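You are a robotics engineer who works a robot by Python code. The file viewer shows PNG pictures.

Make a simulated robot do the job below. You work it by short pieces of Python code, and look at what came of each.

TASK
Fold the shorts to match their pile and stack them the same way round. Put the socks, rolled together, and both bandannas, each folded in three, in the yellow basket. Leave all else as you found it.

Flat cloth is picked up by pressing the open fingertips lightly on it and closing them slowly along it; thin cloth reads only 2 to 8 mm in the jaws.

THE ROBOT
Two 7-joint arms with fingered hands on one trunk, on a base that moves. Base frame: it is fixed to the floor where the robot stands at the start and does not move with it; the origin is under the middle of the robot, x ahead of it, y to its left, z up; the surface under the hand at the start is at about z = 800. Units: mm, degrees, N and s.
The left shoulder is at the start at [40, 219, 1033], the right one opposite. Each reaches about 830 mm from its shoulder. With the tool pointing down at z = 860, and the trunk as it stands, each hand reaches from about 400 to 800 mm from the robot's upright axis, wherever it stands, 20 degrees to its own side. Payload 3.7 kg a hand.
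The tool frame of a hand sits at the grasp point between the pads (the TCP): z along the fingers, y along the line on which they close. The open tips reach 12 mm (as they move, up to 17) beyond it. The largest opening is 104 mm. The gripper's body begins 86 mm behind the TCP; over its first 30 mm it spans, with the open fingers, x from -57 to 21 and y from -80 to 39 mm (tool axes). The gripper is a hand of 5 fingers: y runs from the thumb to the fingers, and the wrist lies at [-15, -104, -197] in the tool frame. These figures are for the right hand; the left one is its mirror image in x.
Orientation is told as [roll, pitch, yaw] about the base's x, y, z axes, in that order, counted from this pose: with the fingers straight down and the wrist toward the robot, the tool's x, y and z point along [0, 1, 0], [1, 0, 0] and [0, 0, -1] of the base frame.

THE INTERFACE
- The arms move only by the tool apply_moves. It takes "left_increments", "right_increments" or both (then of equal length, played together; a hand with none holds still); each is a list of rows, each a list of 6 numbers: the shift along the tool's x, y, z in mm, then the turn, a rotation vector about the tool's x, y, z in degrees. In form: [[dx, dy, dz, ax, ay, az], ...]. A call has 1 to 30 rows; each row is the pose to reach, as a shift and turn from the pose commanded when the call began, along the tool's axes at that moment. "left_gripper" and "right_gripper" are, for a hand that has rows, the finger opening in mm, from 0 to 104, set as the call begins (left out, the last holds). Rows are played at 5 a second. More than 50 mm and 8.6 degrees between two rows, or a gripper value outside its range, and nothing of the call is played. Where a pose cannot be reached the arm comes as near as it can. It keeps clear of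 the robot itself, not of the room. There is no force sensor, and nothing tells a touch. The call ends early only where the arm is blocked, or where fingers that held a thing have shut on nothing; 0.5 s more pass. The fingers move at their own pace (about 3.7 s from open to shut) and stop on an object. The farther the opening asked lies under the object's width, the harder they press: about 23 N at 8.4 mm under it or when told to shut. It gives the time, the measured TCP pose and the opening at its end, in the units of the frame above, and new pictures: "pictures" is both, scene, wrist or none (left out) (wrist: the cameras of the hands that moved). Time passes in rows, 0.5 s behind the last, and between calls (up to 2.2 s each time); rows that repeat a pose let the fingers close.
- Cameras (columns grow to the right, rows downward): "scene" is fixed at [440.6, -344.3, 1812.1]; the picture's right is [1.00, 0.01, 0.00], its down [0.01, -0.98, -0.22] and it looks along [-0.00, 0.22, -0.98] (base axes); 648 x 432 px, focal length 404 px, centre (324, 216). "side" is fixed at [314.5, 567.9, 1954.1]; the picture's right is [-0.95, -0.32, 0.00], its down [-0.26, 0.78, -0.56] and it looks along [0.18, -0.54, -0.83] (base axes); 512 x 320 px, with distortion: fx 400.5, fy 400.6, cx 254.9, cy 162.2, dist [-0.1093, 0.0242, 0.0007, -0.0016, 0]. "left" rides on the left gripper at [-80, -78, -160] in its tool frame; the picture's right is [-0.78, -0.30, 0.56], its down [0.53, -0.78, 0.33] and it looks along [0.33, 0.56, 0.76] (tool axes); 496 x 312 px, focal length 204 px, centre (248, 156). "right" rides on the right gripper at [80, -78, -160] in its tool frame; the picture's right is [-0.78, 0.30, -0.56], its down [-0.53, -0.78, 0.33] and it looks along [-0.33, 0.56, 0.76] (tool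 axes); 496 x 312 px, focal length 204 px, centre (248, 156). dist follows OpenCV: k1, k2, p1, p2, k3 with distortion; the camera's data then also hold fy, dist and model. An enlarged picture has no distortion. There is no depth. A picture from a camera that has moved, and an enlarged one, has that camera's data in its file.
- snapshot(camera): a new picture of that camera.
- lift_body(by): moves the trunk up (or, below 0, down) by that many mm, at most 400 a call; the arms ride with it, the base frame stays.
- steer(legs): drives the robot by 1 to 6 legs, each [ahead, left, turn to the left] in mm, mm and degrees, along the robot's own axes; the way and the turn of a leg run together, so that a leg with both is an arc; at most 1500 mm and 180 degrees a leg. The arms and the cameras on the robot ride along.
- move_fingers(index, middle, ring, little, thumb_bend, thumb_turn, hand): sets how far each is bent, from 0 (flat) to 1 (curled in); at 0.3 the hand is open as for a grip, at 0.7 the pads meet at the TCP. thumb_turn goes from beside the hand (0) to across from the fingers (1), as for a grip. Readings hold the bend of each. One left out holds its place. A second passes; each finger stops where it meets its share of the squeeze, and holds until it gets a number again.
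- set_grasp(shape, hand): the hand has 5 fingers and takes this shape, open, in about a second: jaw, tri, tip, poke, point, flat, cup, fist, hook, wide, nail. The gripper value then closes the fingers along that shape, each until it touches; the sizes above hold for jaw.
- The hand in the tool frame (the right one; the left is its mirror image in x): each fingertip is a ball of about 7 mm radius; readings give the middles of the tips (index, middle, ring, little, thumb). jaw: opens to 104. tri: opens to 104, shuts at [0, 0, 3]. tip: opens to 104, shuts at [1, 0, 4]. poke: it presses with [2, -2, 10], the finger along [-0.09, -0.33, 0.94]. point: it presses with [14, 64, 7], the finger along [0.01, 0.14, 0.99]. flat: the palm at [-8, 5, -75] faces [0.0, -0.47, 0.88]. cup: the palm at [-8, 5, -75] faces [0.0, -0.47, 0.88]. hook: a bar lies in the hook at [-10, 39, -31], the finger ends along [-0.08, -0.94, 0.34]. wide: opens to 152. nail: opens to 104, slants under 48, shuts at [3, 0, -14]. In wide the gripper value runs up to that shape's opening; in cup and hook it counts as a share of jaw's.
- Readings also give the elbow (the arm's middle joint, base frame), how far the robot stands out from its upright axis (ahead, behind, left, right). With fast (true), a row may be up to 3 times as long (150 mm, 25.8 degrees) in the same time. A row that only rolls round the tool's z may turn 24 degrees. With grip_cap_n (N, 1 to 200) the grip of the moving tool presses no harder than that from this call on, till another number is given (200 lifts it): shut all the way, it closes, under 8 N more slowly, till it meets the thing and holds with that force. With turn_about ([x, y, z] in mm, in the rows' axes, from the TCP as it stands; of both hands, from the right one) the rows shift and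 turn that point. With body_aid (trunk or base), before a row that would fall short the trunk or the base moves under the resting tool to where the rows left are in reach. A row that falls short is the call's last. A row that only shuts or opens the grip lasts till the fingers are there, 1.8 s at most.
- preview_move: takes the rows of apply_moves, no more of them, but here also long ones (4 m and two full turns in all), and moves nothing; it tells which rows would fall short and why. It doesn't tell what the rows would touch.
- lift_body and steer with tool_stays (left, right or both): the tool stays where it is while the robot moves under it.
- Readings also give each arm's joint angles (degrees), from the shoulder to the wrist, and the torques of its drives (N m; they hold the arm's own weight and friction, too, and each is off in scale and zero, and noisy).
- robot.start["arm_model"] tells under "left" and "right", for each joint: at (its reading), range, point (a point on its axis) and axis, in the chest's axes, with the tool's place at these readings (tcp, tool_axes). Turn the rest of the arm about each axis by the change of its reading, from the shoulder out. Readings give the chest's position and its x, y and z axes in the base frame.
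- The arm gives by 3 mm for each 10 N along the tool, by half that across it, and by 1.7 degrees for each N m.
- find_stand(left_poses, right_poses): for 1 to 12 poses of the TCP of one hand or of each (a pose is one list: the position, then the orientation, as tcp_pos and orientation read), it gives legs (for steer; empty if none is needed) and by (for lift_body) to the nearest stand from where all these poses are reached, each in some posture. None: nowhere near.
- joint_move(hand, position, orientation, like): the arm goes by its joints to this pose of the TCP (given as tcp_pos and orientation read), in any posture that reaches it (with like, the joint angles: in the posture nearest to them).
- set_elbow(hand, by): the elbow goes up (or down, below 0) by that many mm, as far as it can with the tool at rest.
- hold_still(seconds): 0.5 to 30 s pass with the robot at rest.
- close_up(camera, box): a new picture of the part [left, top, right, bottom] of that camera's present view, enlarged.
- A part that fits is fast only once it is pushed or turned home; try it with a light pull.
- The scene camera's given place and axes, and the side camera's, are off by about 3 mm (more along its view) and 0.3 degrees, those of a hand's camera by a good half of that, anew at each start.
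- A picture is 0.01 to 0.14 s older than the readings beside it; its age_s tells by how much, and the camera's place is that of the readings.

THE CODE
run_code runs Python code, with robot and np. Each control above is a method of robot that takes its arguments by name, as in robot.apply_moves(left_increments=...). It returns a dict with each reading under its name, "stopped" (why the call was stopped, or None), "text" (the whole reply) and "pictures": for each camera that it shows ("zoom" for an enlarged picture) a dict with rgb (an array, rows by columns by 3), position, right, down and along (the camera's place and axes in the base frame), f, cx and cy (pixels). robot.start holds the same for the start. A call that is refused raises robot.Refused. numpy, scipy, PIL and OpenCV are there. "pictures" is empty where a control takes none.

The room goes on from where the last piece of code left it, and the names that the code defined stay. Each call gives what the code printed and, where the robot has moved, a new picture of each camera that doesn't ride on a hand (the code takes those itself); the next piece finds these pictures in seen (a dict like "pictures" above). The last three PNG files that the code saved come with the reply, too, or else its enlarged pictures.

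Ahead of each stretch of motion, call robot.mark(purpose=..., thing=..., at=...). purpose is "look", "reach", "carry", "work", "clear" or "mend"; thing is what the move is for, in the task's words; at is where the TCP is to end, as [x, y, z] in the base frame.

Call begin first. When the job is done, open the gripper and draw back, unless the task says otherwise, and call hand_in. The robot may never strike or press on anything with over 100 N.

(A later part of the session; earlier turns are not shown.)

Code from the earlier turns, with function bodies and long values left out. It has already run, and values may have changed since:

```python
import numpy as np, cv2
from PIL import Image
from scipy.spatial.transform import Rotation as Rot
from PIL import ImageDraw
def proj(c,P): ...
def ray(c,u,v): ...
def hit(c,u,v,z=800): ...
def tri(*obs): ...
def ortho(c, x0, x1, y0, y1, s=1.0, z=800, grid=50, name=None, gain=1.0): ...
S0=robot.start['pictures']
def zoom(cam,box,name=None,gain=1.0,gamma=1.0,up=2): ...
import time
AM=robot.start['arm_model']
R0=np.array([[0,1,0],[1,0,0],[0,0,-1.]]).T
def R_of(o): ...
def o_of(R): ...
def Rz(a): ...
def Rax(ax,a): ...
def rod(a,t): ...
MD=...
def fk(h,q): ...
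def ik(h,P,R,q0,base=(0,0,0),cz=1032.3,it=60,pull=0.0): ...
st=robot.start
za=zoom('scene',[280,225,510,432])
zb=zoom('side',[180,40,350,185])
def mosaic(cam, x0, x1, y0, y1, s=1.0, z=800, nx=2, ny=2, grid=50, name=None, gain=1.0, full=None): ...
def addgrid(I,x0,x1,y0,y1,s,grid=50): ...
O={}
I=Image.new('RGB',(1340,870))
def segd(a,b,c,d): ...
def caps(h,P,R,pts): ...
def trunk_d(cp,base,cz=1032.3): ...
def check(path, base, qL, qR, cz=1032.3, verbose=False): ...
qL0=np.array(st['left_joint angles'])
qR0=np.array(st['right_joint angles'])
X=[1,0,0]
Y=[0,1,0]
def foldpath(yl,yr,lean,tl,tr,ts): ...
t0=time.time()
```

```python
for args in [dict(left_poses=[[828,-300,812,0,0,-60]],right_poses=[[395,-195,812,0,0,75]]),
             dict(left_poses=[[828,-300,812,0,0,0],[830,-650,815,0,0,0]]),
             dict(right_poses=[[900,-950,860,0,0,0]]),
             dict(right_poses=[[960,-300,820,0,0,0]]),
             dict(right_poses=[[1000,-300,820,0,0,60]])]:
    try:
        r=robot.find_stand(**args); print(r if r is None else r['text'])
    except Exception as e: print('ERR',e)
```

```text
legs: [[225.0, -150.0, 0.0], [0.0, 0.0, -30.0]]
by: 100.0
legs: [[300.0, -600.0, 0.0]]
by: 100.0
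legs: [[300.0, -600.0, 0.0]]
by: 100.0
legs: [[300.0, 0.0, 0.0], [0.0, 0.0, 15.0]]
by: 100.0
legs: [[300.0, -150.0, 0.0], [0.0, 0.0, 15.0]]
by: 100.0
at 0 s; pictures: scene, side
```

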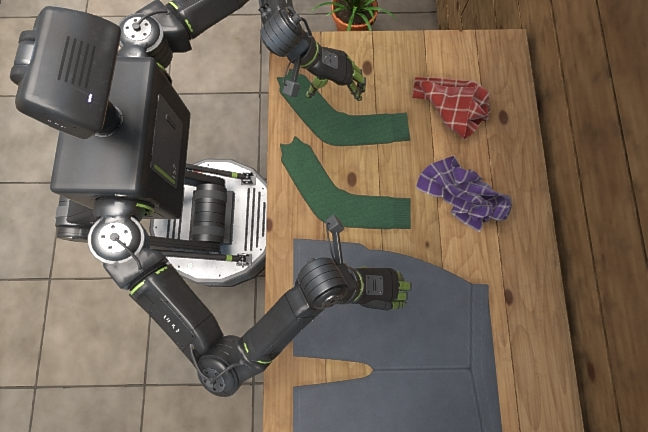

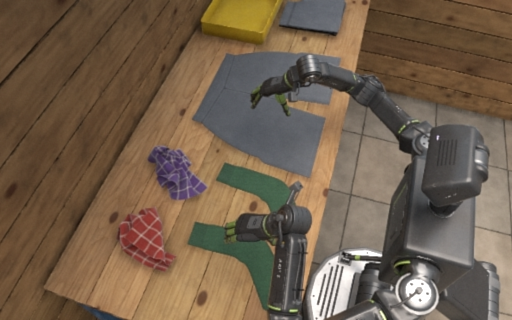

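```python
def overlay(c,segs,name,up=1.5,gamma=0.7):
    im=(np.clip((c['rgb']/255.)**gamma,0,1)*255).astype(np.uint8)
    I=Image.fromarray(im); I=I.resize((int(I.width*up),int(I.height*up)),Image.LANCZOS); D=ImageDraw.Draw(I)
    for a,b in segs:
        uv,_=proj(c,np.array([a,b],float)); D.line([tuple(uv[0]*up),tuple(uv[1]*up)],fill=(255,0,0))
    I.save(name)
def box(x0,x1,y0,y1,z0,z1):
    s=[]
    for z in (z0,z1):
        s+=[([x0,y0,z],[x1,y0,z]),([x1,y0,z],[x1,y1,z]),([x1,y1,z],[x0,y1,z]),([x0,y1,z],[x0,y0,z])]
    for x in(x0,x1):
        for y in (y0,y1): s.append(([x,y,z0],[x,y,z1]))
    return s
c1=zoom('scene',[0,30,300,290]); c2=zoom('side',[300,120,512,320])
bx=box(-60,100,-150,150,830,1110)
circ=[([250*np.cos(a),250*np.sin(a),250],[250*np.cos(a+.2),250*np.sin(a+.2),250]) for a in np.arange(0,6.3,.2)]
overlay(c1,bx+circ,'a.png'); overlay(c2,bx+circ,'b.png',up=1.8)
```

```text
at 0 s; pictures: a.png, b.png
```

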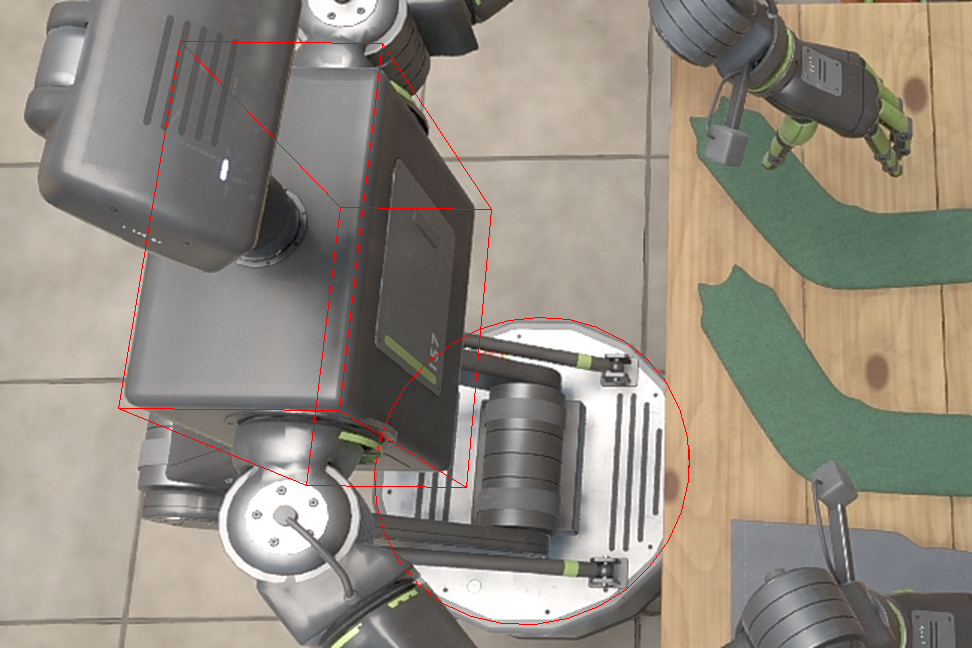

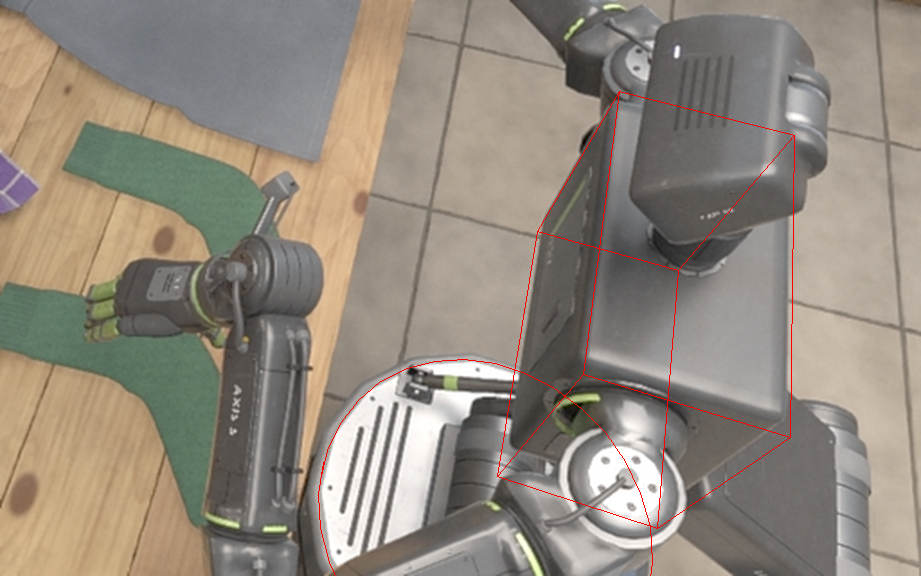

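```python
def trunk_d(cp,base,cz=1032.3):
    B=Rz(base[2]); c=np.array([base[0],base[1],cz]); best=1e9
    for a,b,r in cp[1:]:
        X=(a+(b-a)*np.linspace(0,1,10)[:,None]-c)@B
        d=np.maximum(np.abs(X-np.array([20,0,-50]))-np.array([82,138,125]),0)
        best=min(best,np.linalg.norm(d,axis=1).min()-r)
    return best
def foldpath(yl,yr,lean,tl,tr,ts,dyl=0,dyr=0):
    out=[]
    for t in ts:
        c=np.cos(np.pi*t); s=np.sin(np.pi*t)
        PL=np.array([825,-474+175*c,812+130*s]); PR=np.array([395,-486+295*c,812+190*s])
        out.append((PL,Rax(X,tl*t)@Rax(Y,-lean*min(1,t*2))@R_of([0,0,yl+dyl*t]),PR,Rax(X,tr*t)@R_of([0,0,yr+dyr*t])))
    return out
for yl in (-70,-55):
 for bx in (130,160):
  for hd in (0,-15,-30):
    s=''
    for by in (-220,-280,-340):
        a=check(foldpath(yl,75,20,30,35,[0,0.001,0.25]),(bx,by,hd),qL0,qR0)[0]
        s+=' %d:%s'%(by,list(a.values())[:5])
    s+=' END'
    for by in (-600,-700,-800):
        b=check(foldpath(yl,75,20,30,35,[0.6,0.8,1]),(bx,by,hd),qL0,qR0)[0]
        s+=' %d:%s'%(by,list(b.values())[:5])
    print(yl,bx,hd,s)
```

```text
-70 130 0  -220:[41, 72, 43, 948, 2] -280:[29, 32, 43, 959, 2] -340:[21, 13, 43, 973, 2] END -600:[177, 131, 45, 722, 2] -700:[149, 76, 44, 763, 2] -800:[0, 13, 43, 913, 2]
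-70 130 -15  -220:[1, 78, 44, 937, 2] -280:[0, 59, 28, 982, 9] -340:[0, 32, 13, 976, 15] END -600:[178, 137, 61, 732, 2] -700:[153, 68, 36, 763, 2] -800:[0, 6, 15, 913, 12]
-70 130 -30  -220:[39, 94, 33, 922, 2] -280:[15, 63, 3, 965, 2] -340:[0, 20, 5, 967, 3] END -600:[195, 104, 65, 753, 2] -700:[168, 33, 16, 762, 2] -800:[5, -18, 25, 913, 2]
-70 160 0  -220:[44, 68, 13, 941, 2] -280:[20, 43, 13, 955, 2] -340:[0, 23, 13, 971, 5] END -600:[183, 147, 16, 720, 2] -700:[92, 82, 14, 921, 2] -800:[40, 19, 13, 905, 2]
-70 160 -15  -220:[0, 100, 15, 970, 5] -280:[0, 73, 0, 967, 9] -340:[0, 42, -15, 965, 14] END -600:[175, 134, 33, 726, 2] -700:[149, 61, 9, 764, 2] -800:[0, 0, -4, 913, 8]
-70 160 -30  -220:[22, 101, 7, 915, 2] -280:[0, 66, -22, 964, 2] -340:[0, 17, -9, 968, 3] END -600:[187, 91, 39, 742, 2] -700:[162, 18, -3, 756, 2] -800:[0, -30, 11, 913, 4]
-55 130 0  -220:[27, 68, 43, 948, 2] -280:[11, 23, 43, 959, 2] -340:[2, 14, 43, 973, 6] END -600:[177, 147, 45, 722, 2] -700:[149, 89, 44, 763, 2] -800:[0, 29, 43, 913, 2]
-55 130 -15  -220:[1, 92, 44, 937, 2] -280:[0, 68, 28, 972, 9] -340:[0, 41, 13, 968, 15] END -600:[178, 142, 61, 732, 2] -700:[153, 75, 36, 763, 2] -800:[0, 16, 15, 913, 12]
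-55 130 -30  -220:[39, 99, 33, 922, 2] -280:[15, 68, 3, 966, 2] -340:[0, 20, 5, 970, 3] END -600:[195, 105, 65, 753, 2] -700:[168, 36, 16, 762, 2] -800:[5, -9, 25, 913, 2]
-55 160 0  -220:[44, 68, 13, 941, 2] -280:[20, 61, 13, 955, 2] -340:[0, 39, 13, 971, 5] END -600:[183, 155, 16, 720, 2] -700:[92, 91, 14, 921, 2] -800:[40, 31, 13, 905, 2]
-55 160 -15  -220:[0, 108, 15, 968, 5] -280:[0, 79, 0, 963, 9] -340:[0, 48, -15, 961, 14] END -600:[175, 136, 33, 726, 2] -700:[149, 64, 9, 764, 2] -800:[0, 7, -4, 913, 8]
-55 160 -30  -220:[22, 104, 7, 915, 2] -280:[0, 69, -22, 965, 2] -340:[0, 17, -9, 973, 3] END -600:[187, 91, 39, 742, 2] -700:[162, 20, -3, 756, 2] -800:[0, -22, 11, 913, 4]
at 0 s; pictures: none, as the robot has not moved
```

```python
LAST=robot.start
CMD={h:[np.array(LAST[h+'_tcp_pos'],float),R_of(LAST[h+'_orientation'])] for h in('left','right')}
def row(h,P,R,ref=None):
    P0,Rr=(ref or CMD)[h]
    return list(np.r_[Rr.T@(np.array(P,float)-P0),Rot.from_matrix(Rr.T@R).as_rotvec(degrees=True)])
def base_now(): return np.array(LAST['robot x, y, heading'],float)
def rebase(P,R,frm,to):
    # a world pose as seen from stand frm, put in front of stand to
    B=Rz(to[2]-frm[2]); return B@(np.array(P,float)-[frm[0],frm[1],0])+[to[0],to[1],0], B@R
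def preview(L=None,Rr=None,bases=None,show=True):
    a={}; now=base_now()
    for h,lst in(('left',L),('right',Rr)):
        if lst is None: continue
        rows=[]
        for k,(P,R) in enumerate(lst):
            if bases is not None:
                b=bases[k] if isinstance(bases,list) else bases
                P,R=rebase(P,R,b,now)
            rows.append([float(v) for v in row(h,P,R)])
        a[h+'_increments']=rows
    r=robot.preview_move(**a)
    if show: print(r['text'])
    return r
def plan(bx,yA,hd,d,yl,yr,lean,tl,tr):
    A=(bx,yA,hd);B=(bx,yA-d,hd)
    OL=lambda t:Rax(X,tl*t)@Rax(Y,-lean*min(1,t*2))@R_of([0,0,yl]); OR=lambda t:Rax(X,tr*t)@R_of([0,0,yr])
    L=[([825,-297,880],OL(0)),([825,-297,812],OL(0)),([825,-474+d/2,900],OL(.3)),([828,-474-d/2-10,880],OL(.7)),([832,-650,820],OL(1))]
    Rr=[([398,-190,880],OR(0)),([398,-190,812],OR(0)),([400,-486+d/2+60,990],OR(.3)),([408,-486-d/2-70,940],OR(.7)),([414,-780,820],OR(1))]
    return L,Rr,[A,A,A,B,B]
t0=time.time()
L,Rr,bs=plan(130,-280,-15,300,-55,75,20,30,35); r=preview(L,Rr,bs); print(r.keys(),time.time()-t0)
```

```text
right hand would fall short: row 4, 5 (row 4: joint 7 at its end (1 is at the shoulder); short by 77.0 mm and 8.0 degrees; another posture of the arm reaches the last pose; with body_aid the robot looks for a place from which the rows are in reach)
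left fingertips at the last pose, as now bent (base frame): [[735.0, 77.0, 802.0], [747.0, 86.0, 810.0], [758.0, 93.0, 822.0], [761.0, 92.0, 846.0], [653.0, 155.0, 834.0]]
right fingertips at the last pose, as now bent (base frame): [[322.0, -69.0, 851.0], [339.0, -67.0, 849.0], [356.0, -68.0, 849.0], [374.0, -80.0, 862.0], [323.0, -167.0, 787.0]]
dict_keys(['stopped', 'text', 'right hand would fall short', 'left fingertips at the last pose, as now bent (base frame)', 'right fingertips at the last pose, as now bent (base frame)', 'pictures']) 0.3243248462677002
at 0 s; pictures: scene, side
```

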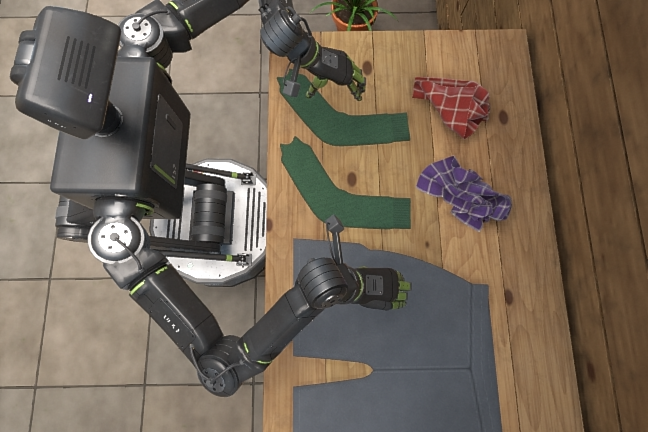

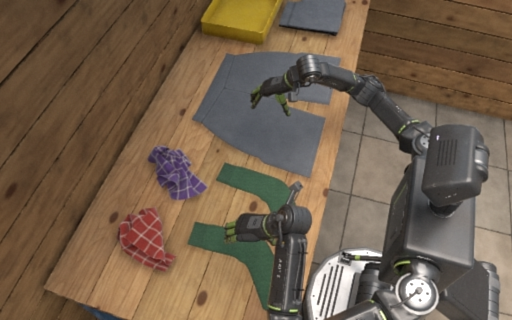

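```python
from scipy.spatial.transform import Slerp
def dense(L,Rr,bs,n=4):
    path=[];bb=[]
    for k in range(len(L)):
        if k==0: path.append((np.array(L[0][0],float),L[0][1],np.array(Rr[0][0],float),Rr[0][1])); bb.append(bs[0]); continue
        e=[]
        for lst in (L,Rr):
            P0,Ra=rebase(*lst[k-1],bs[k-1],bs[k]); P1,Rb=lst[k]
            sl=Slerp([0,1],Rot.from_matrix([Ra,Rb])); e.append([(P0+(np.array(P1)-P0)*t,sl(t).as_matrix()) for t in np.linspace(0,1,n+1)[1:]])
        for a,b in zip(*e): path.append((*a,*b)); bb.append(bs[k])
    return path,bb
qRf=qR0.copy(); qRf[4]+=180;qRf[5]*=-1;qRf[6]+=180
path,bb=dense(L,Rr,bs,2)
print(check(path,bb,qL0,qR0,verbose=True)[0])
print(check(path,bb,qL0,qRf,verbose=True)[0])
```

```text
0 err 0 0 arm 41 trunk 32 [ 83.  23. -60.  50.  78. -71. -19.] [  87.    3.  -79.  119. -104.   67. -153.] [ 539.  -48. 1005.] [ 418. -581. 1021.]
1 err 0 0 arm 54 trunk 32 [ 79.  24. -60.  51.  78. -67. -19.] [  94.    4.  -91.  119. -105.   55. -149.] [537. -45. 987.] [ 416. -586. 1055.]
2 err 0 0 arm 68 trunk 32 [ 76.  24. -61.  51.  77. -64. -20.] [  97.    3. -100.  119. -109.   46. -145.] [534. -44. 970.] [ 416. -580. 1069.]
3 err 0 0 arm 81 trunk 47 [ 81.  24. -64.  57.  71. -66. -14.] [ 104.   17.  -91.  125.  -92.   45. -155.] [538. -47. 993.] [ 381. -648. 1110.]
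4 err 0 0 arm 125 trunk 68 [ 86.  22. -67.  60.  67. -68. -11.] [  92.   24.  -63.  125.  -82.   65. -164.] [ 541.  -56. 1018.] [ 368. -686. 1053.]
5 err 0 15 arm 189 trunk 88 [ 86.  21. -71.  61.  62. -68. -10.] [  57.   19.  -30.  130.  -89.   91. -170.] [ 541. -366. 1019.] [ 340. -961.  882.]
6 err 0 63 arm 191 trunk 122 [ 86.  19. -75.  62.  57. -68.  -9.] [  39.   10.   -5.  129.  -88.  110. -170.] [ 541. -377. 1019.] [ 301. -905.  802.]
7 err 0 122 arm 200 trunk 137 [ 85.  15. -77.  57.  54. -68. -10.] [  26.    9.    5.  124.  -88.  112. -170.] [ 540. -399. 1010.] [ 246. -891.  760.]
8 err 0 181 arm 214 trunk 136 [ 83.  10. -79.  51.  51. -68. -11.] [  18.    9.   12.  114.  -88.  113. -170.] [ 536. -424.  999.] [ 209. -883.  742.]
{'err': 181, 'arm': 41, 'trunk': 31, 'low': 742, 'lim': 2, 'ymin': -961}
0 err 0 0 arm 41 trunk 32 [ 83.  23. -60.  50.  78. -71. -19.] [ 78.   1. -72. 119.  72. -77.  24.] [ 539.  -48. 1005.] [ 415. -568.  974.]
1 err 0 0 arm 54 trunk 32 [ 79.  24. -60.  51.  78. -67. -19.] [ 78.   3. -79. 119.  69. -71.  25.] [537. -45. 987.] [ 413. -578.  973.]
2 err 0 0 arm 68 trunk 32 [ 76.  24. -61.  51.  77. -64. -20.] [ 76.   4. -84. 119.  65. -67.  25.] [534. -44. 970.] [ 408. -583.  959.]
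3 err 0 0 arm 81 trunk 47 [ 81.  24. -64.  57.  71. -66. -14.] [ 84.  14. -73. 125.  80. -66.  23.] [538. -47. 993.] [ 396. -638. 1007.]
4 err 0 0 arm 125 trunk 68 [ 86.  22. -67.  60.  67. -68. -11.] [ 90.  23. -61. 125.  97. -67.  17.] [ 541.  -56. 1018.] [ 371. -682. 1044.]
5 err 0 0 arm 189 trunk 88 [ 86.  21. -71.  61.  62. -68. -10.] [ 77.  39. -56. 130. 103. -62.   2.] [ 541. -366. 1019.] [  306. -1048.   989.]
6 err 0 0 arm 191 trunk 122 [ 86.  19. -75.  62.  57. -68.  -9.] [ 61.  53. -46. 129. 114. -61. -19.] [ 541. -377. 1019.] [  225. -1084.   947.]
7 err 0 0 arm 200 trunk 156 [ 85.  15. -77.  57.  54. -68. -10.] [ 41.  58. -38. 125. 120. -59. -40.] [ 540. -399. 1010.] [  167. -1088.   909.]
8 err 0 0 arm 214 trunk 194 [ 83.  10. -79.  51.  51. -68. -11.] [ 23.  57. -29. 116. 125. -64. -58.] [ 536. -424.  999.] [  128. -1075.   874.]
{'err': 0, 'arm': 41, 'trunk': 31, 'low': 873, 'lim': 13, 'ymin': -1088}
at 0 s; pictures: none, as the robot has not moved
```

```python
def camof(h,P,R):
    sx=1 if h=='right' else -1
    return dict(position=np.array(P)+R@np.array([80*sx,-78,-160.]),right=R@np.array([-0.78,0.30*sx,-0.56*sx]),down=R@np.array([-0.53*sx,-0.78,0.33]),along=R@np.array([-0.33*sx,0.56,0.76]),f=203.5,cx=248,cy=156)
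def floorvis(c):
    ys=np.arange(-1400,401,100); P=np.array([[400,y,0] for y in ys]); uv,z=proj(c,P)
    ok=(z>0)&(uv[:,0]>0)&(uv[:,0]<496)&(uv[:,1]>0)&(uv[:,1]<312)
    o=c['position']; return (ys[ok].min(),ys[ok].max()) if ok.any() else None, int(295+(295-o[0])/(o[2]-765)*765)
for P,o in [([270,-40,900],[0,0,30]),([270,-60,900],[0,0,40]),([260,-80,900],[0,0,45]),([250,-100,900],[0,0,60]),([280,-20,900],[0,0,20]),([300,-150,900],[0,0,35])]:
    R=R_of(o); q,e,pts=ik('right',P,R,[60,30,-50,125,90,-80,40],pull=0.05,it=100)
    cp=caps('right',np.array(P,float),R,pts)
    tr=[fk('right',qR0+(q-qR0)*t)[0]+[0,0,1032] for t in np.linspace(0,1,7)]
    print(P,o,q.round(0),round(e),'trunk',round(trunk_d(cp,(0,0,0))),floorvis(camof('right',P,R)),pts[3].round(0)); print('   ',np.array(tr).round(0).tolist())
```

```text
[270, -40, 900] [0, 0, 30] [107.  34. -85. 142.  73. -84.  90.] 56 trunk 38 ((np.int64(-500), np.int64(400)), 638) [ 300. -379. 1116.]
    [[543.0, -287.0, 967.0], [484.0, -67.0, 1054.0], [385.0, 29.0, 1187.0], [378.0, 46.0, 1260.0], [416.0, 65.0, 1200.0], [396.0, 57.0, 1050.0], [314.0, -32.0, 917.0]]
[270, -60, 900] [0, 0, 40] [ 96.  44. -75. 142.  75. -82.  70.] 64 trunk 35 ((np.int64(-500), np.int64(400)), 648) [ 279. -424. 1065.]
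    [[543.0, -287.0, 967.0], [486.0, -83.0, 1048.0], [397.0, 3.0, 1182.0], [400.0, 3.0, 1263.0], [451.0, 6.0, 1207.0], [432.0, 4.0, 1054.0], [323.0, -60.0, 916.0]]
[260, -80, 900] [0, 0, 45] [ 89.  51. -67. 142.  78. -81.  59.] 80 trunk 24 ((np.int64(-400), np.int64(400)), 675) [ 252. -454. 1039.]
    [[543.0, -287.0, 967.0], [487.0, -93.0, 1047.0], [403.0, -17.0, 1184.0], [412.0, -30.0, 1268.0], [470.0, -40.0, 1213.0], [450.0, -40.0, 1058.0], [325.0, -87.0, 918.0]]
[250, -100, 900] [0, 0, 60] [ 76.  59. -53. 142.  88. -77.  34.] 71 trunk 18 ((np.int64(-400), np.int64(400)), 692) [ 215. -481. 1001.]
    [[543.0, -287.0, 967.0], [483.0, -105.0, 1042.0], [403.0, -41.0, 1183.0], [419.0, -71.0, 1272.0], [484.0, -93.0, 1214.0], [459.0, -85.0, 1051.0], [307.0, -111.0, 915.0]]
[280, -20, 900] [0, 0, 20] [114.  24. -91. 142.  74. -85. 105.] 25 trunk 52 ((np.int64(-700), np.int64(400)), 594) [ 309. -331. 1156.]
    [[543.0, -287.0, 967.0], [479.0, -53.0, 1058.0], [370.0, 52.0, 1189.0], [354.0, 84.0, 1254.0], [377.0, 115.0, 1186.0], [356.0, 100.0, 1034.0], [298.0, -13.0, 908.0]]
[300, -150, 900] [0, 0, 35] [ 76.  66. -55. 142.  80. -81.  48.] 56 trunk 66 ((np.int64(-600), np.int64(400)), 566) [ 179. -503. 1011.]
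    [[543.0, -287.0, 967.0], [491.0, -116.0, 1043.0], [421.0, -56.0, 1181.0], [438.0, -95.0, 1267.0], [501.0, -137.0, 1209.0], [482.0, -146.0, 1049.0], [343.0, -168.0, 910.0]]
at 0 s; pictures: none, as the robot has not moved
```

```python
from scipy.interpolate import PchipInterpolator
HS=('left','right')
def upd(r):
    global LAST
    LAST=r; return r
def meas(h): return np.array(LAST[h+'_tcp_pos'],float),R_of(LAST[h+'_orientation'])
def sync(hs=HS):
    for h in hs: CMD[h]=list(meas(h))
def status(r=None):
    r=r or LAST
    print('t',r['clock'],'stopped',r['stopped'],'base',r['robot x, y, heading'],'chest z',r['chest position'][2])
    for h in HS: print(' ',h,r[h+'_tcp_pos'],r[h+'_orientation'],'w',r[h+'_grip_width'],'cmd-meas',(CMD[h][0]-np.array(r[h+'_tcp_pos'])).round(1),'q',np.round(r[h+'_joint angles']).astype(int).tolist(),'elb',np.round(r[h+'_elbow']).astype(int).tolist())
def traj(ways,v=35,w=7,start=None,nmin=1):
    start=start or CMD
    K=len(next(iter(ways.values()))); v=np.broadcast_to(v,(K,)).astype(float); w=np.broadcast_to(w,(K,)).astype(float)
    W={h:[(np.array(start[h][0],float),start[h][1])]+[(np.array(p,float),R) for p,R in l] for h,l in ways.items()}
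    dur=[max(0.3,max(max(np.linalg.norm(l[k+1][0]-l[k][0])/v[k],Rot.from_matrix(l[k][1].T@l[k+1][1]).magnitude()*57.3/w[k]) for l in W.values())) for k in range(K)]
    T=np.r_[0,np.cumsum(dur)]
    n=max(nmin,int(np.ceil(T[-1]+0.6)))
    while True:
        u=np.arange(1,n+1)/n; a=min(0.3,1.2/n)
        s=np.where(u<a,u*u/(2*a),np.where(u>1-a,1-a-(1-u)**2/(2*a),u-a/2))/(1-a)
        t=np.clip(s*T[-1],0,T[-1]); out={}; ok=True
        for h,l in W.items():
            P=PchipInterpolator(T,np.array([p for p,_ in l]))(t); Rs=Slerp(T,Rot.from_matrix([R for _,R in l]))(t).as_matrix()
            out[h]=list(zip(P,Rs)); pp=[l[0]]+out[h]
            for (p0,r0),(p1,r1) in zip(pp[:-1],pp[1:]):
                if np.linalg.norm(p1-p0)>49 or Rot.from_matrix(r0.T@r1).magnitude()*57.3>8.4: ok=False
        if ok: return out
        n+=1
def play(rows,gl=None,gr=None,pics='none',**kw):
    n=len(next(iter(rows.values()))); nc=int(np.ceil(n/30)); cuts=np.linspace(0,n,nc+1).round().astype(int)
    for ci,(i,j) in enumerate(zip(cuts[:-1],cuts[1:])):
        a={h+'_increments':[[float(x) for x in row(h,P,R)] for P,R in l[i:j]] for h,l in rows.items()}
        if ci==0:
            if gl is not None: a['left_gripper']=gl
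            if gr is not None: a['right_gripper']=gr
        if ci==nc-1 and pics!='none': a['pictures']=pics
        r=upd(robot.apply_moves(**a,**kw))
        for h,l in rows.items(): CMD[h]=[np.array(l[j-1][0],float),l[j-1][1]]
        if r['stopped'] or any('short' in k for k in r):
            print('!!',r['stopped'],[(k,r[k]) for k in r if 'short' in k]); sync(list(rows)); raise RuntimeError('move ended early')
    return r
def go(left=None,right=None,v=35,w=7,gl=None,gr=None,pics='none',check=True,nmin=1,**kw):
    ways={h:l for h,l in(('left',left),('right',right)) if l is not None}
    rows=traj(ways,v,w,nmin=nmin)
    if check:
        n=len(next(iter(rows.values()))); idx=np.unique(np.linspace(0,n-1,min(n,30)).round().astype(int))
        p=robot.preview_move(**{h+'_increments':[[float(x) for x in row(h,*l[i])] for i in idx] for h,l in rows.items()})
        bad=[(k,p[k]) for k in p if 'short' in k and 'would' in k]
        if bad: print(bad); raise RuntimeError('preview failed')
    return play(rows,gl,gr,pics,**kw)
def drive(x,y,hd,**kw):
    b=base_now(); d=Rz(-b[2])@np.array([x-b[0],y-b[1],0]); th=np.radians(hd-b[2])
    if abs(th)>1e-3:
        V=np.array([[np.sin(th),-(1-np.cos(th))],[1-np.cos(th),np.sin(th)]])/th; d[:2]=np.linalg.solve(V,d[:2])
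    old={h:meas(h) for h in HS}
    r=upd(robot.steer(legs=[[float(d[0]),float(d[1]),float(hd-b[2])]],**kw))
    sync()
    if r['stopped']: print('!! steer',r['stopped'])
    return r
def mark(p,t,at): robot.mark(purpose=p,thing=t,at=[float(x) for x in at])
mark('reach','shorts',[825,-297,812])
r=go(left=[([670,175,925],R_of([0,0,-40]))],gl=42)
status()
mark('reach','shorts',[398,-190,812])
try:
    r=upd(robot.joint_move(hand='right',position=[290,30,915],orientation=[0,0,22],like=[110,20,-88,138,74,-85,100])); sync(['right']); status()
except robot.Refused as e: print('refused',e)
c=robot.snapshot(camera='right')['pictures']['right']
Image.fromarray((255*(c['rgb']/255.)**0.6).astype(np.uint8)).resize((992,624),Image.LANCZOS).save('a.png')
```

```text
t 2.8 stopped None base [0.4, -0.0, 0.1] chest z 1032.1
  left [669.3, 175.9, 926.3] [-0.1, 0.0, -39.9] w 42.4 cmd-meas [ 0.7 -0.9 -1.3] q [86, 25, -56, 52, 78, -77, -18] elb [334, 339, 1022]
  right [546.4, -287.9, 963.8] [0.0, -0.1, 0.1] w 103.7 cmd-meas [0.  0.4 0.1] q [75, 49, -42, 99, -121, 97, -146] elb [254, -451, 990]
t 9.3 stopped None base [0.4, -0.0, 0.1] chest z 1031.1
  left [669.1, 176.5, 926.2] [-0.2, -0.1, -40.0] w 42.4 cmd-meas [ 0.9 -1.5 -1.2] q [86, 25, -58, 52, 79, -76, -18] elb [334, 339, 1024]
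  right [289.7, 30.4, 915.3] [-0.1, 0.2, 22.2] w 103.8 cmd-meas [0. 0. 0.] q [112, 15, -85, 136, 75, -89, 102] elb [329, -283, 1148]
at 9 s; pictures: scene, side, a.png
```

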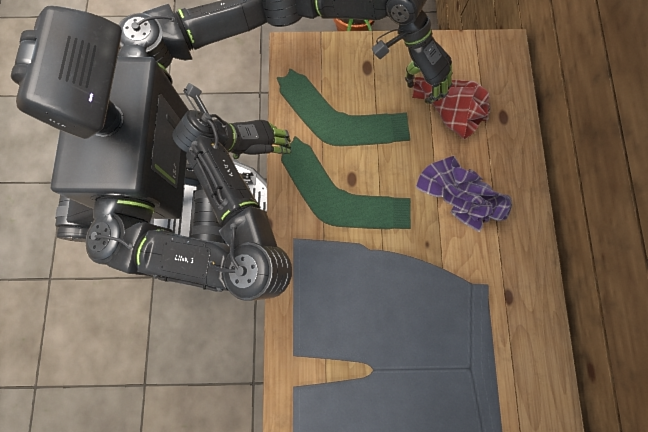

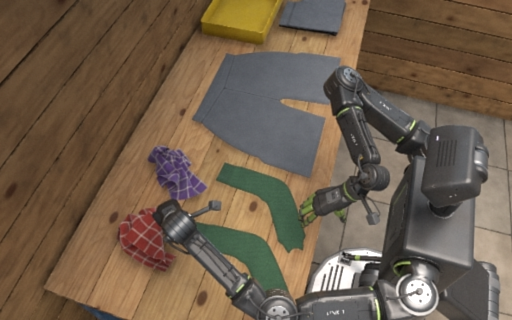

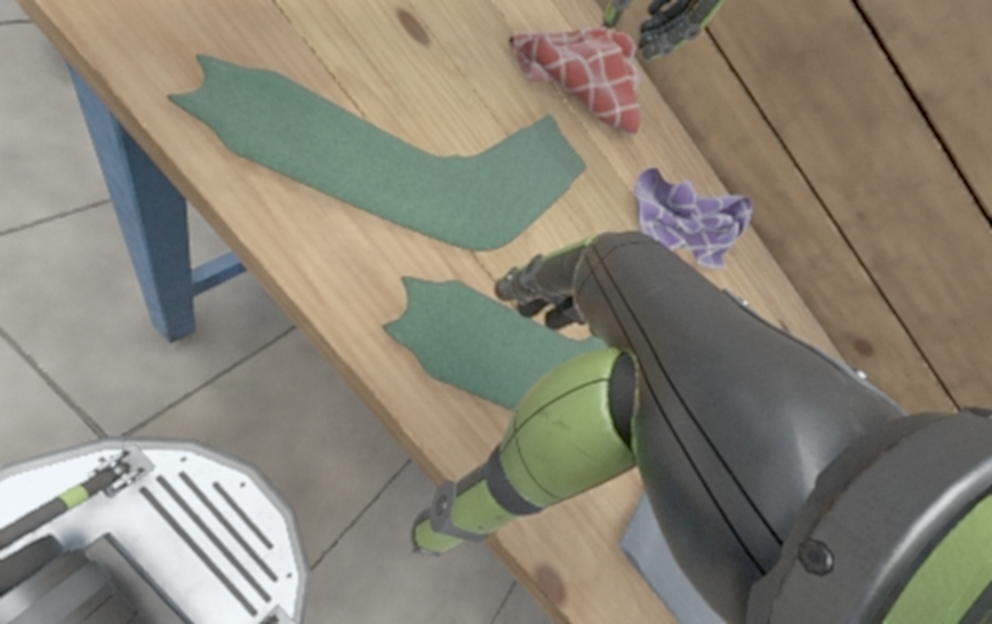

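```python
ortho(c,-200,800,-1000,700,0.5,z=0,grid=100,name='a.png',gain=1.5)
print(hit(c,86,170,0),hit(c,97,166,0),hit(c,78,163,0))
# camera offsets found against the hand cameras
OFF={'scene':np.array([4,6,0.]),'side':np.array([-4,5,0.])}
def fixc(c,cam):
    c=dict(c)
    if cam in OFF: c['position']=np.array(c['position'])+OFF[cam]
    return c
def snap(cam): return fixc(robot.snapshot(camera=cam)['pictures'][cam],cam)
def zoom(cam,box,name=None,gain=1.0,gamma=1.0,up=1.5):
    c=fixc(robot.close_up(camera=cam,box=[float(b) for b in box])['pictures']['zoom'],cam)
    if name:
        im=(np.clip((c['rgb']/255.)**gamma*gain,0,1)*255).astype(np.uint8)
        I=Image.fromarray(im); I.resize((int(I.width*up),int(I.height*up)),Image.LANCZOS).save(name)
    return c
def top(cam,x0,x1,y0,y1,s=1.5,z=800,name='a.png',gain=1.3,nx=2,ny=2,grid=50):
    return mosaic(cam,x0,x1,y0,y1,s,z,nx,ny,grid,name,gain,full=snap(cam))
def look(cam,P,rad=80,name=None,gamma=0.7,up=1.5):
    b=snap(cam); uv,z=proj(b,np.array(P,float)); r=rad*b['f']/z; H,W=b['rgb'].shape[:2]
    bx=[max(0,uv[0]-1.5*r),max(0,uv[1]-r),min(W,uv[0]+1.5*r),min(H,uv[1]+r)]
    return zoom(cam,bx,name,gamma=gamma,up=up)
_=top('side',330,900,-860,-140,1.2,z=803,name='b.png')
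_=top('scene',280,950,-620,350,1.0,z=802,name='c.png')
```

```text
[319.19402371 357.96610601   0.        ] [360.16061564 351.17838498   0.        ] [3.14146404e+02 3.99734785e+02 2.27373675e-13]
at 9 s; pictures: a.png, b.png, c.png
```

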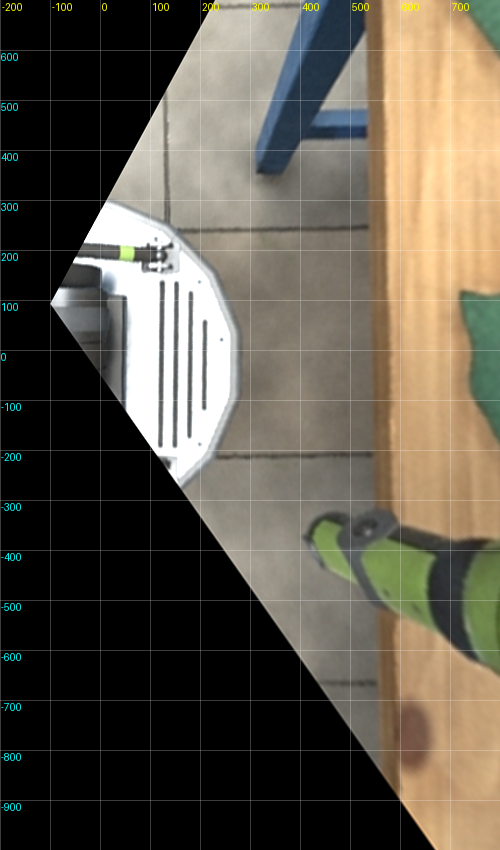

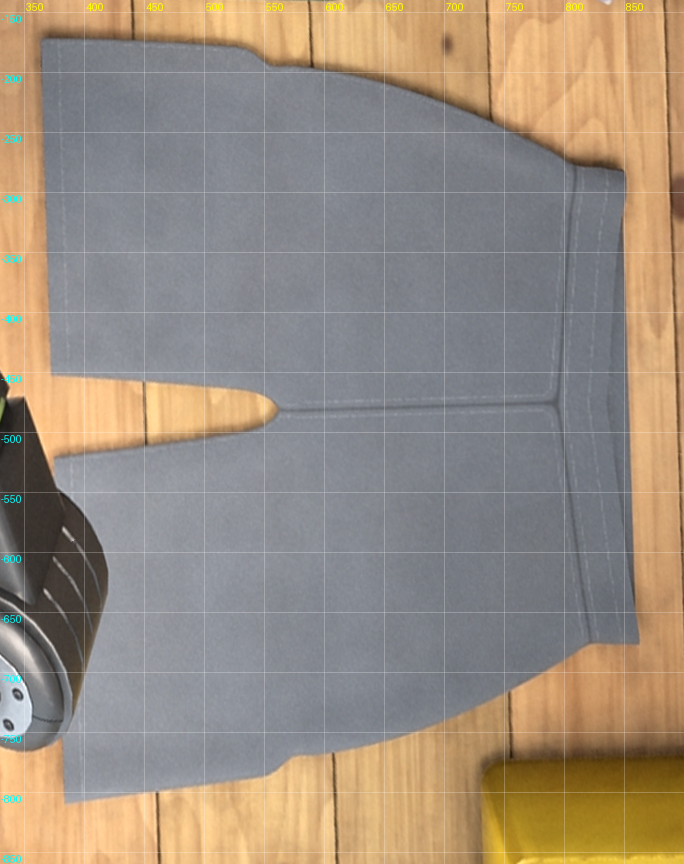

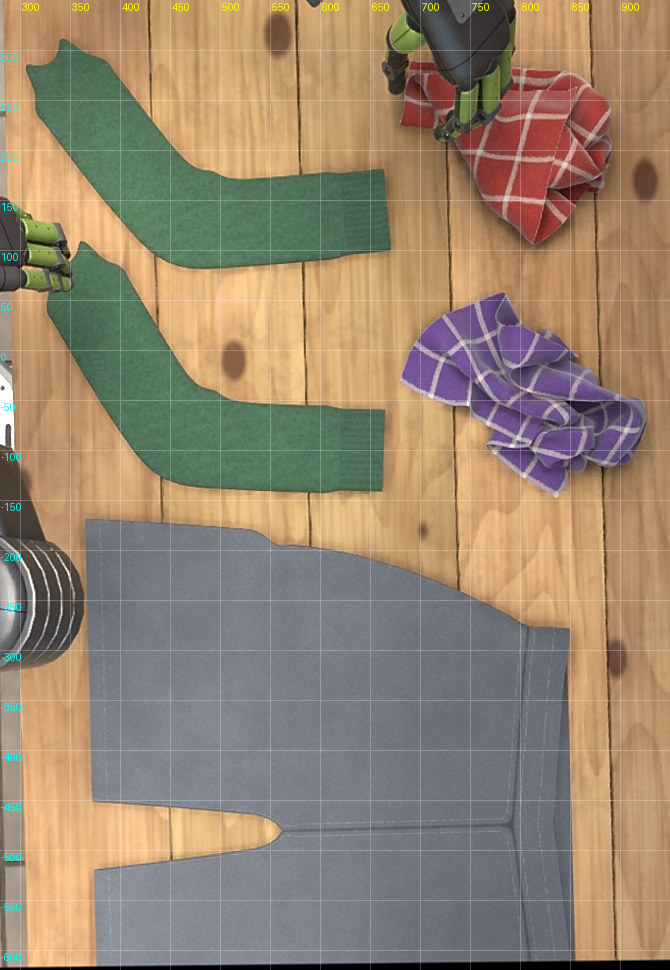

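```python
mark('reach','shorts',[825,-297,812])
drive(125,-280,-15); status()
print(LAST['left_fingertips'])
OL0=R_of([0,0,-62]); OR0=R_of([0,0,80])
go(left=[([822,-298,842],OL0)],right=[([392,-193,842],OR0)],gr=42)
status(); print(LAST['right_fingertips'])
def tips(h):
    P,R=meas(h); return P+np.array(LAST[h+'_fingertips'])@R.T
def wristpic(h,name,box=None,gamma=0.7,pts=None,up=2):
    c=zoom(h,box) if box else snap(h)
    I=Image.fromarray((255*(c['rgb']/255.)**gamma).astype(np.uint8)); I=I.resize((int(I.width*up),int(I.height*up)),Image.LANCZOS); D=ImageDraw.Draw(I)
    if pts is not None:
        for u,v in proj(c,np.array(pts,float))[0]*up: D.ellipse([u-3,v-3,u+3,v+3],outline=(255,0,0))
    I.save(name); return c
for h,n in(('left','a.png'),('right','b.png')):
    T=tips(h); print(T.round(0)); G=T.copy(); G[:,2]=801
    wristpic(h,n,pts=np.r_[T,G])
```

```text
t 11.9 stopped None base [121.9, -282.2, -15.1] chest z 1031.1
  left [816.3, -282.8, 925.8] [-0.2, 0.0, -54.9] w 42.5 cmd-meas [0. 0. 0.] q [86, 25, -58, 52, 79, -76, -18] elb [535, -38, 1025]
  right [412.7, -325.9, 914.7] [-0.1, 0.2, 7.2] w 103.8 cmd-meas [0. 0. 0.] q [112, 15, -86, 136, 75, -89, 101] elb [369, -638, 1147]
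[[-5.7, 27.2, 3.9], [10.5, 27.6, 4.0], [27.6, 29.2, 0.3], [42.2, 30.4, -12.7], [0.0, -28.9, 3.0]]
t 15.4 stopped None base [121.9, -282.2, -15.1] chest z 1030.8
  left [821.8, -298.0, 842.6] [-0.1, -0.2, -62.0] w 42.5 cmd-meas [ 0.2  0.  -0.6] q [79, 22, -57, 46, 80, -70, -30] elb [533, -56, 985]
  right [392.0, -192.2, 842.2] [-0.2, 0.0, 80.0] w 43.1 cmd-meas [ 0.  -0.8 -0.2] q [96, 5, -92, 119, 79, -51, 24] elb [410, -590, 1062]
[[6.1, 28.6, 4.0], [-11.0, 28.6, 4.4], [-26.3, 28.7, 0.0], [-42.0, 30.7, -12.2], [-0.3, -29.2, 3.9]]
[[ 830. -325.  839.]
 [ 844. -317.  839.]
 [ 860. -311.  842.]
 [ 873. -305.  855.]
 [ 808. -272.  839.]]
[[ 391. -163.  838.]
 [ 408. -166.  838.]
 [ 423. -169.  842.]
 [ 439. -169.  855.]
 [ 387. -221.  838.]]
at 15 s; pictures: scene, side, a.png, b.png
```

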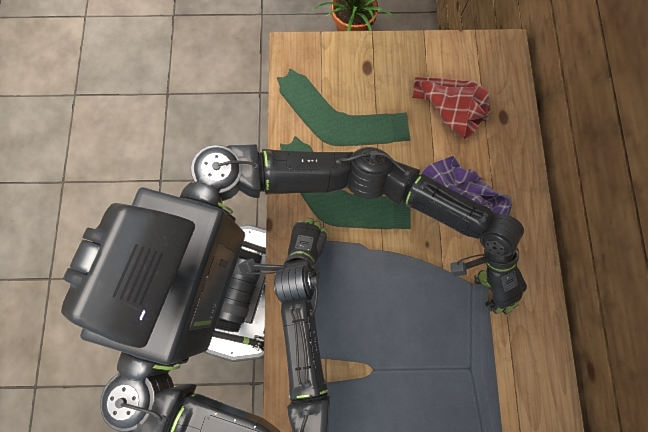

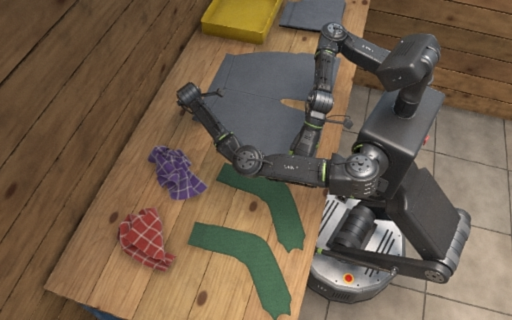

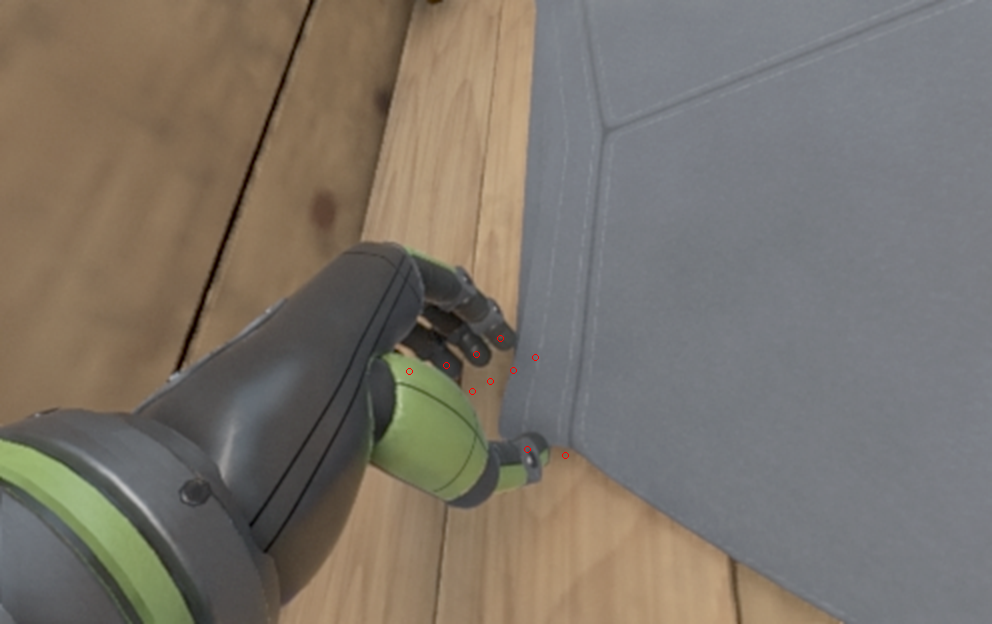

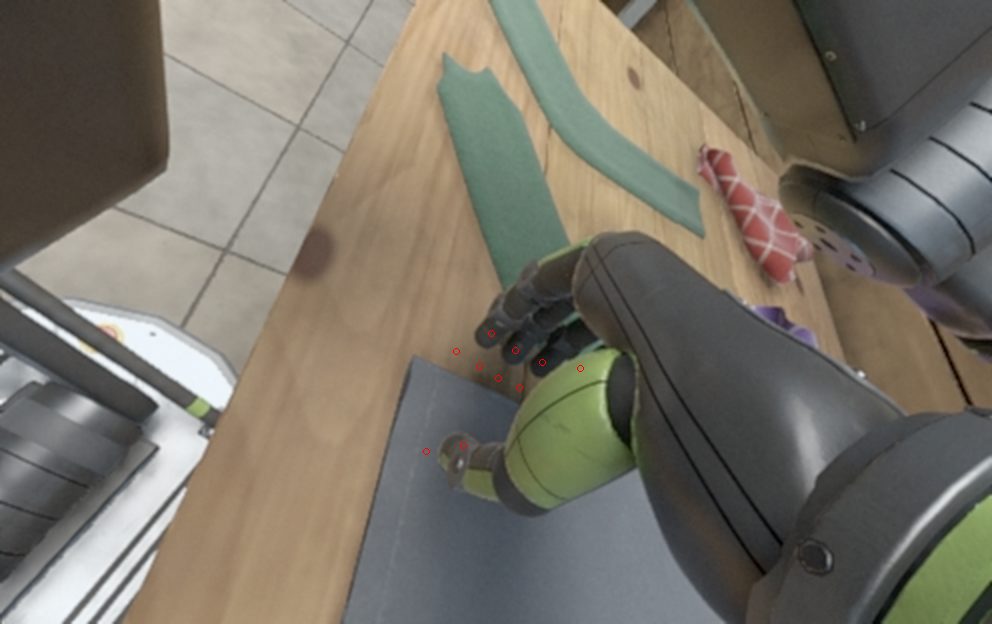

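```python
print({h:(LAST[h+'_bend'],LAST[h+'_joint torques']) for h in HS})
go(left=[([817,-299,810],OL0)],right=[([390,-195,810],OR0)],v=12)
status()
for h,n in(('left','a.png'),('right','b.png')):
    print(LAST[h+'_bend'],LAST[h+'_fingertips'],LAST[h+'_joint torques'])
wristpic('left','a.png',box=[200,140,340,250],up=1.6)
wristpic('right','b.png',box=[170,140,310,250],up=1.6)
_=look('side',[817,-299,810],60,'c.png')
```

```text
{'left': ([0.54, 0.54, 0.54, 0.54, 0.53, 1.0], [18.09, -0.43, 5.53, 3.66, 0.37, 0.82, 0.13]), 'right': ([0.54, 0.54, 0.54, 0.54, 0.53, 1.0], [15.77, 0.91, 7.21, -0.61, -0.16, 0.63, -0.01])}
t 16.7 stopped None base [121.9, -282.2, -15.1] chest z 1028.2
  left [817.4, -299.5, 813.0] [0.0, -0.5, -62.0] w 42.8 cmd-meas [-0.4  0.5 -3. ] q [76, 23, -57, 48, 79, -68, -30] elb [530, -51, 965]
  right [389.6, -193.9, 810.7] [-0.1, 0.1, 80.0] w 43.1 cmd-meas [ 0.4 -1.1 -0.7] q [94, 5, -97, 119, 74, -48, 26] elb [411, -590, 1046]
[0.54, 0.54, 0.54, 0.54, 0.53, 1.0] [[-5.7, 27.2, 3.9], [10.5, 27.6, 4.0], [27.6, 29.2, 0.3], [42.2, 30.4, -12.7], [0.0, -28.9, 3.0]] [15.14, 0.25, 4.68, 4.56, 0.29, 0.34, 0.17]
[0.54, 0.54, 0.54, 0.54, 0.53, 1.0] [[6.1, 28.6, 4.0], [-11.0, 28.6, 4.4], [-26.3, 28.7, 0.0], [-42.0, 30.7, -12.2], [-0.3, -29.2, 3.9]] [15.9, -0.76, 6.42, -0.26, -0.03, 0.37, -0.06]
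at 17 s; pictures: scene, side, a.png, b.png, c.png
```

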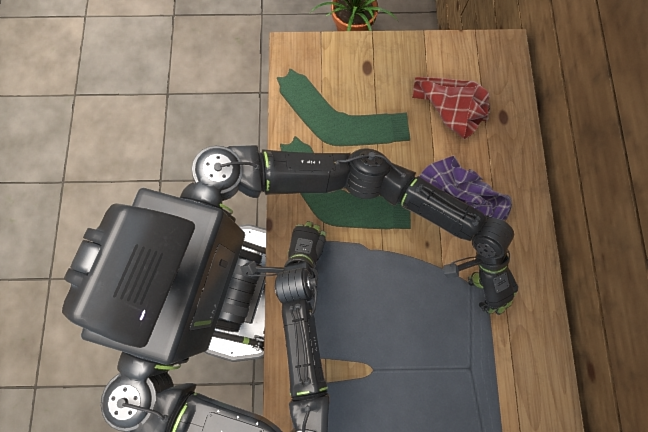

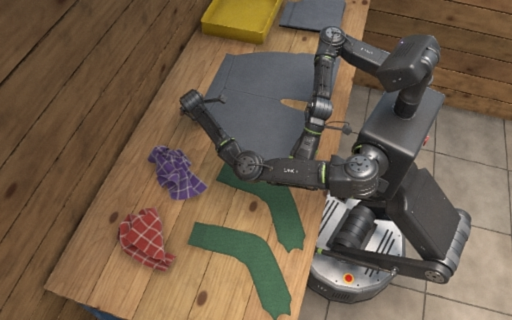

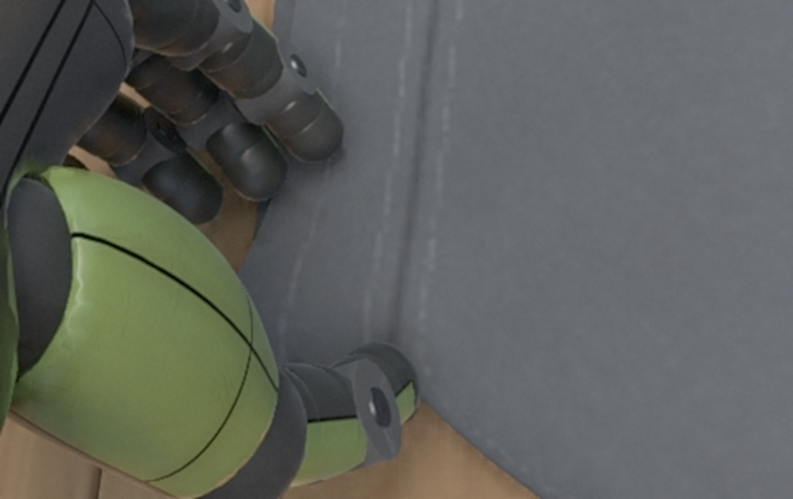

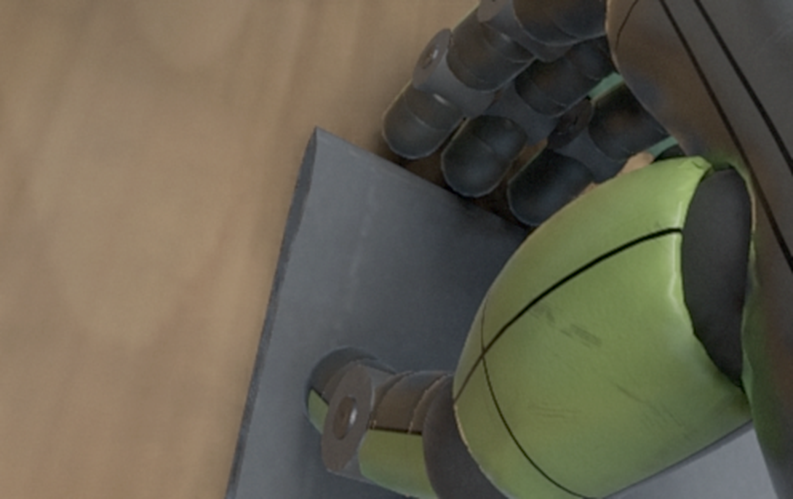

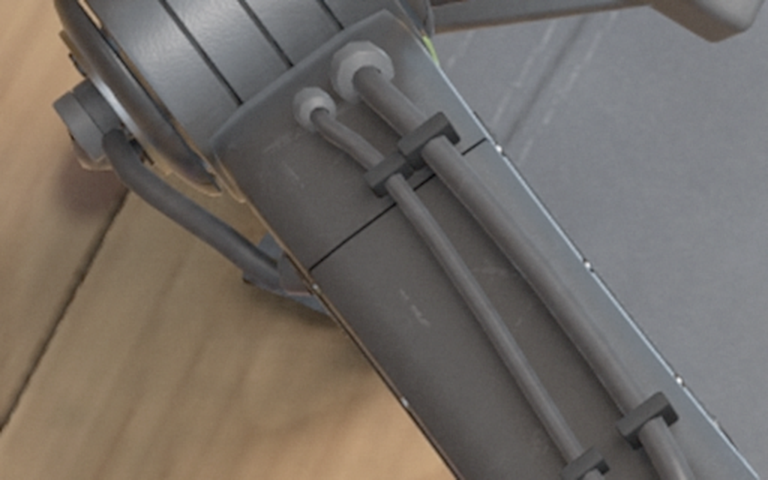

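```python
def hold(hs,n,gl=None,gr=None,**kw): return play({h:[tuple(CMD[h])]*n for h in hs},gl=gl,gr=gr,**kw)
play({'right':[(np.array([390,-195,807.]),OR0)]}); status()
hold(HS,2,gl=0,gr=0); status()
for h in HS: print(LAST[h+'_bend'],LAST[h+'_fingertips'])
wristpic('left','a.png',box=[200,140,340,250],up=1.6)
wristpic('right','b.png',box=[170,140,310,250],up=1.6)
```

```text
t 17.3 stopped None base [121.9, -282.2, -15.1] chest z 1028.2
  left [817.3, -299.4, 813.1] [0.0, -0.5, -62.0] w 42.2 cmd-meas [-0.3  0.4 -3.1] q [76, 23, -57, 48, 79, -68, -30] elb [530, -51, 965]
  right [389.3, -193.7, 810.9] [-0.2, 0.2, 80.0] w 42.0 cmd-meas [ 0.7 -1.3 -3.9] q [94, 4, -97, 119, 74, -49, 26] elb [411, -589, 1047]
t 20.0 stopped None base [121.9, -282.2, -15.1] chest z 1028.1
  left [817.1, -300.6, 814.1] [0.0, -0.4, -62.1] w 0.0 cmd-meas [-0.1  1.6 -4.1] q [76, 22, -57, 48, 79, -68, -30] elb [530, -52, 966]
  right [390.4, -194.0, 810.2] [-0.3, 0.0, 80.0] w 0.0 cmd-meas [-0.4 -1.  -3.2] q [93, 5, -97, 119, 74, -48, 26] elb [411, -590, 1045]
[0.69, 0.71, 0.72, 0.72, 0.69, 1.0] [[-7.2, 4.1, 4.1], [10.3, 2.1, 3.4], [27.3, 0.2, 1.6], [43.2, 0.7, -12.0], [-0.2, -9.5, 3.1]]
[0.71, 0.72, 0.72, 0.72, 0.62, 1.0] [[4.9, -1.3, 2.9], [-6.7, -1.0, 3.4], [-28.1, 0.3, -0.3], [-42.7, 2.0, -11.4], [1.6, -16.0, 3.2]]
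at 20 s; pictures: scene, side, a.png, b.png
```

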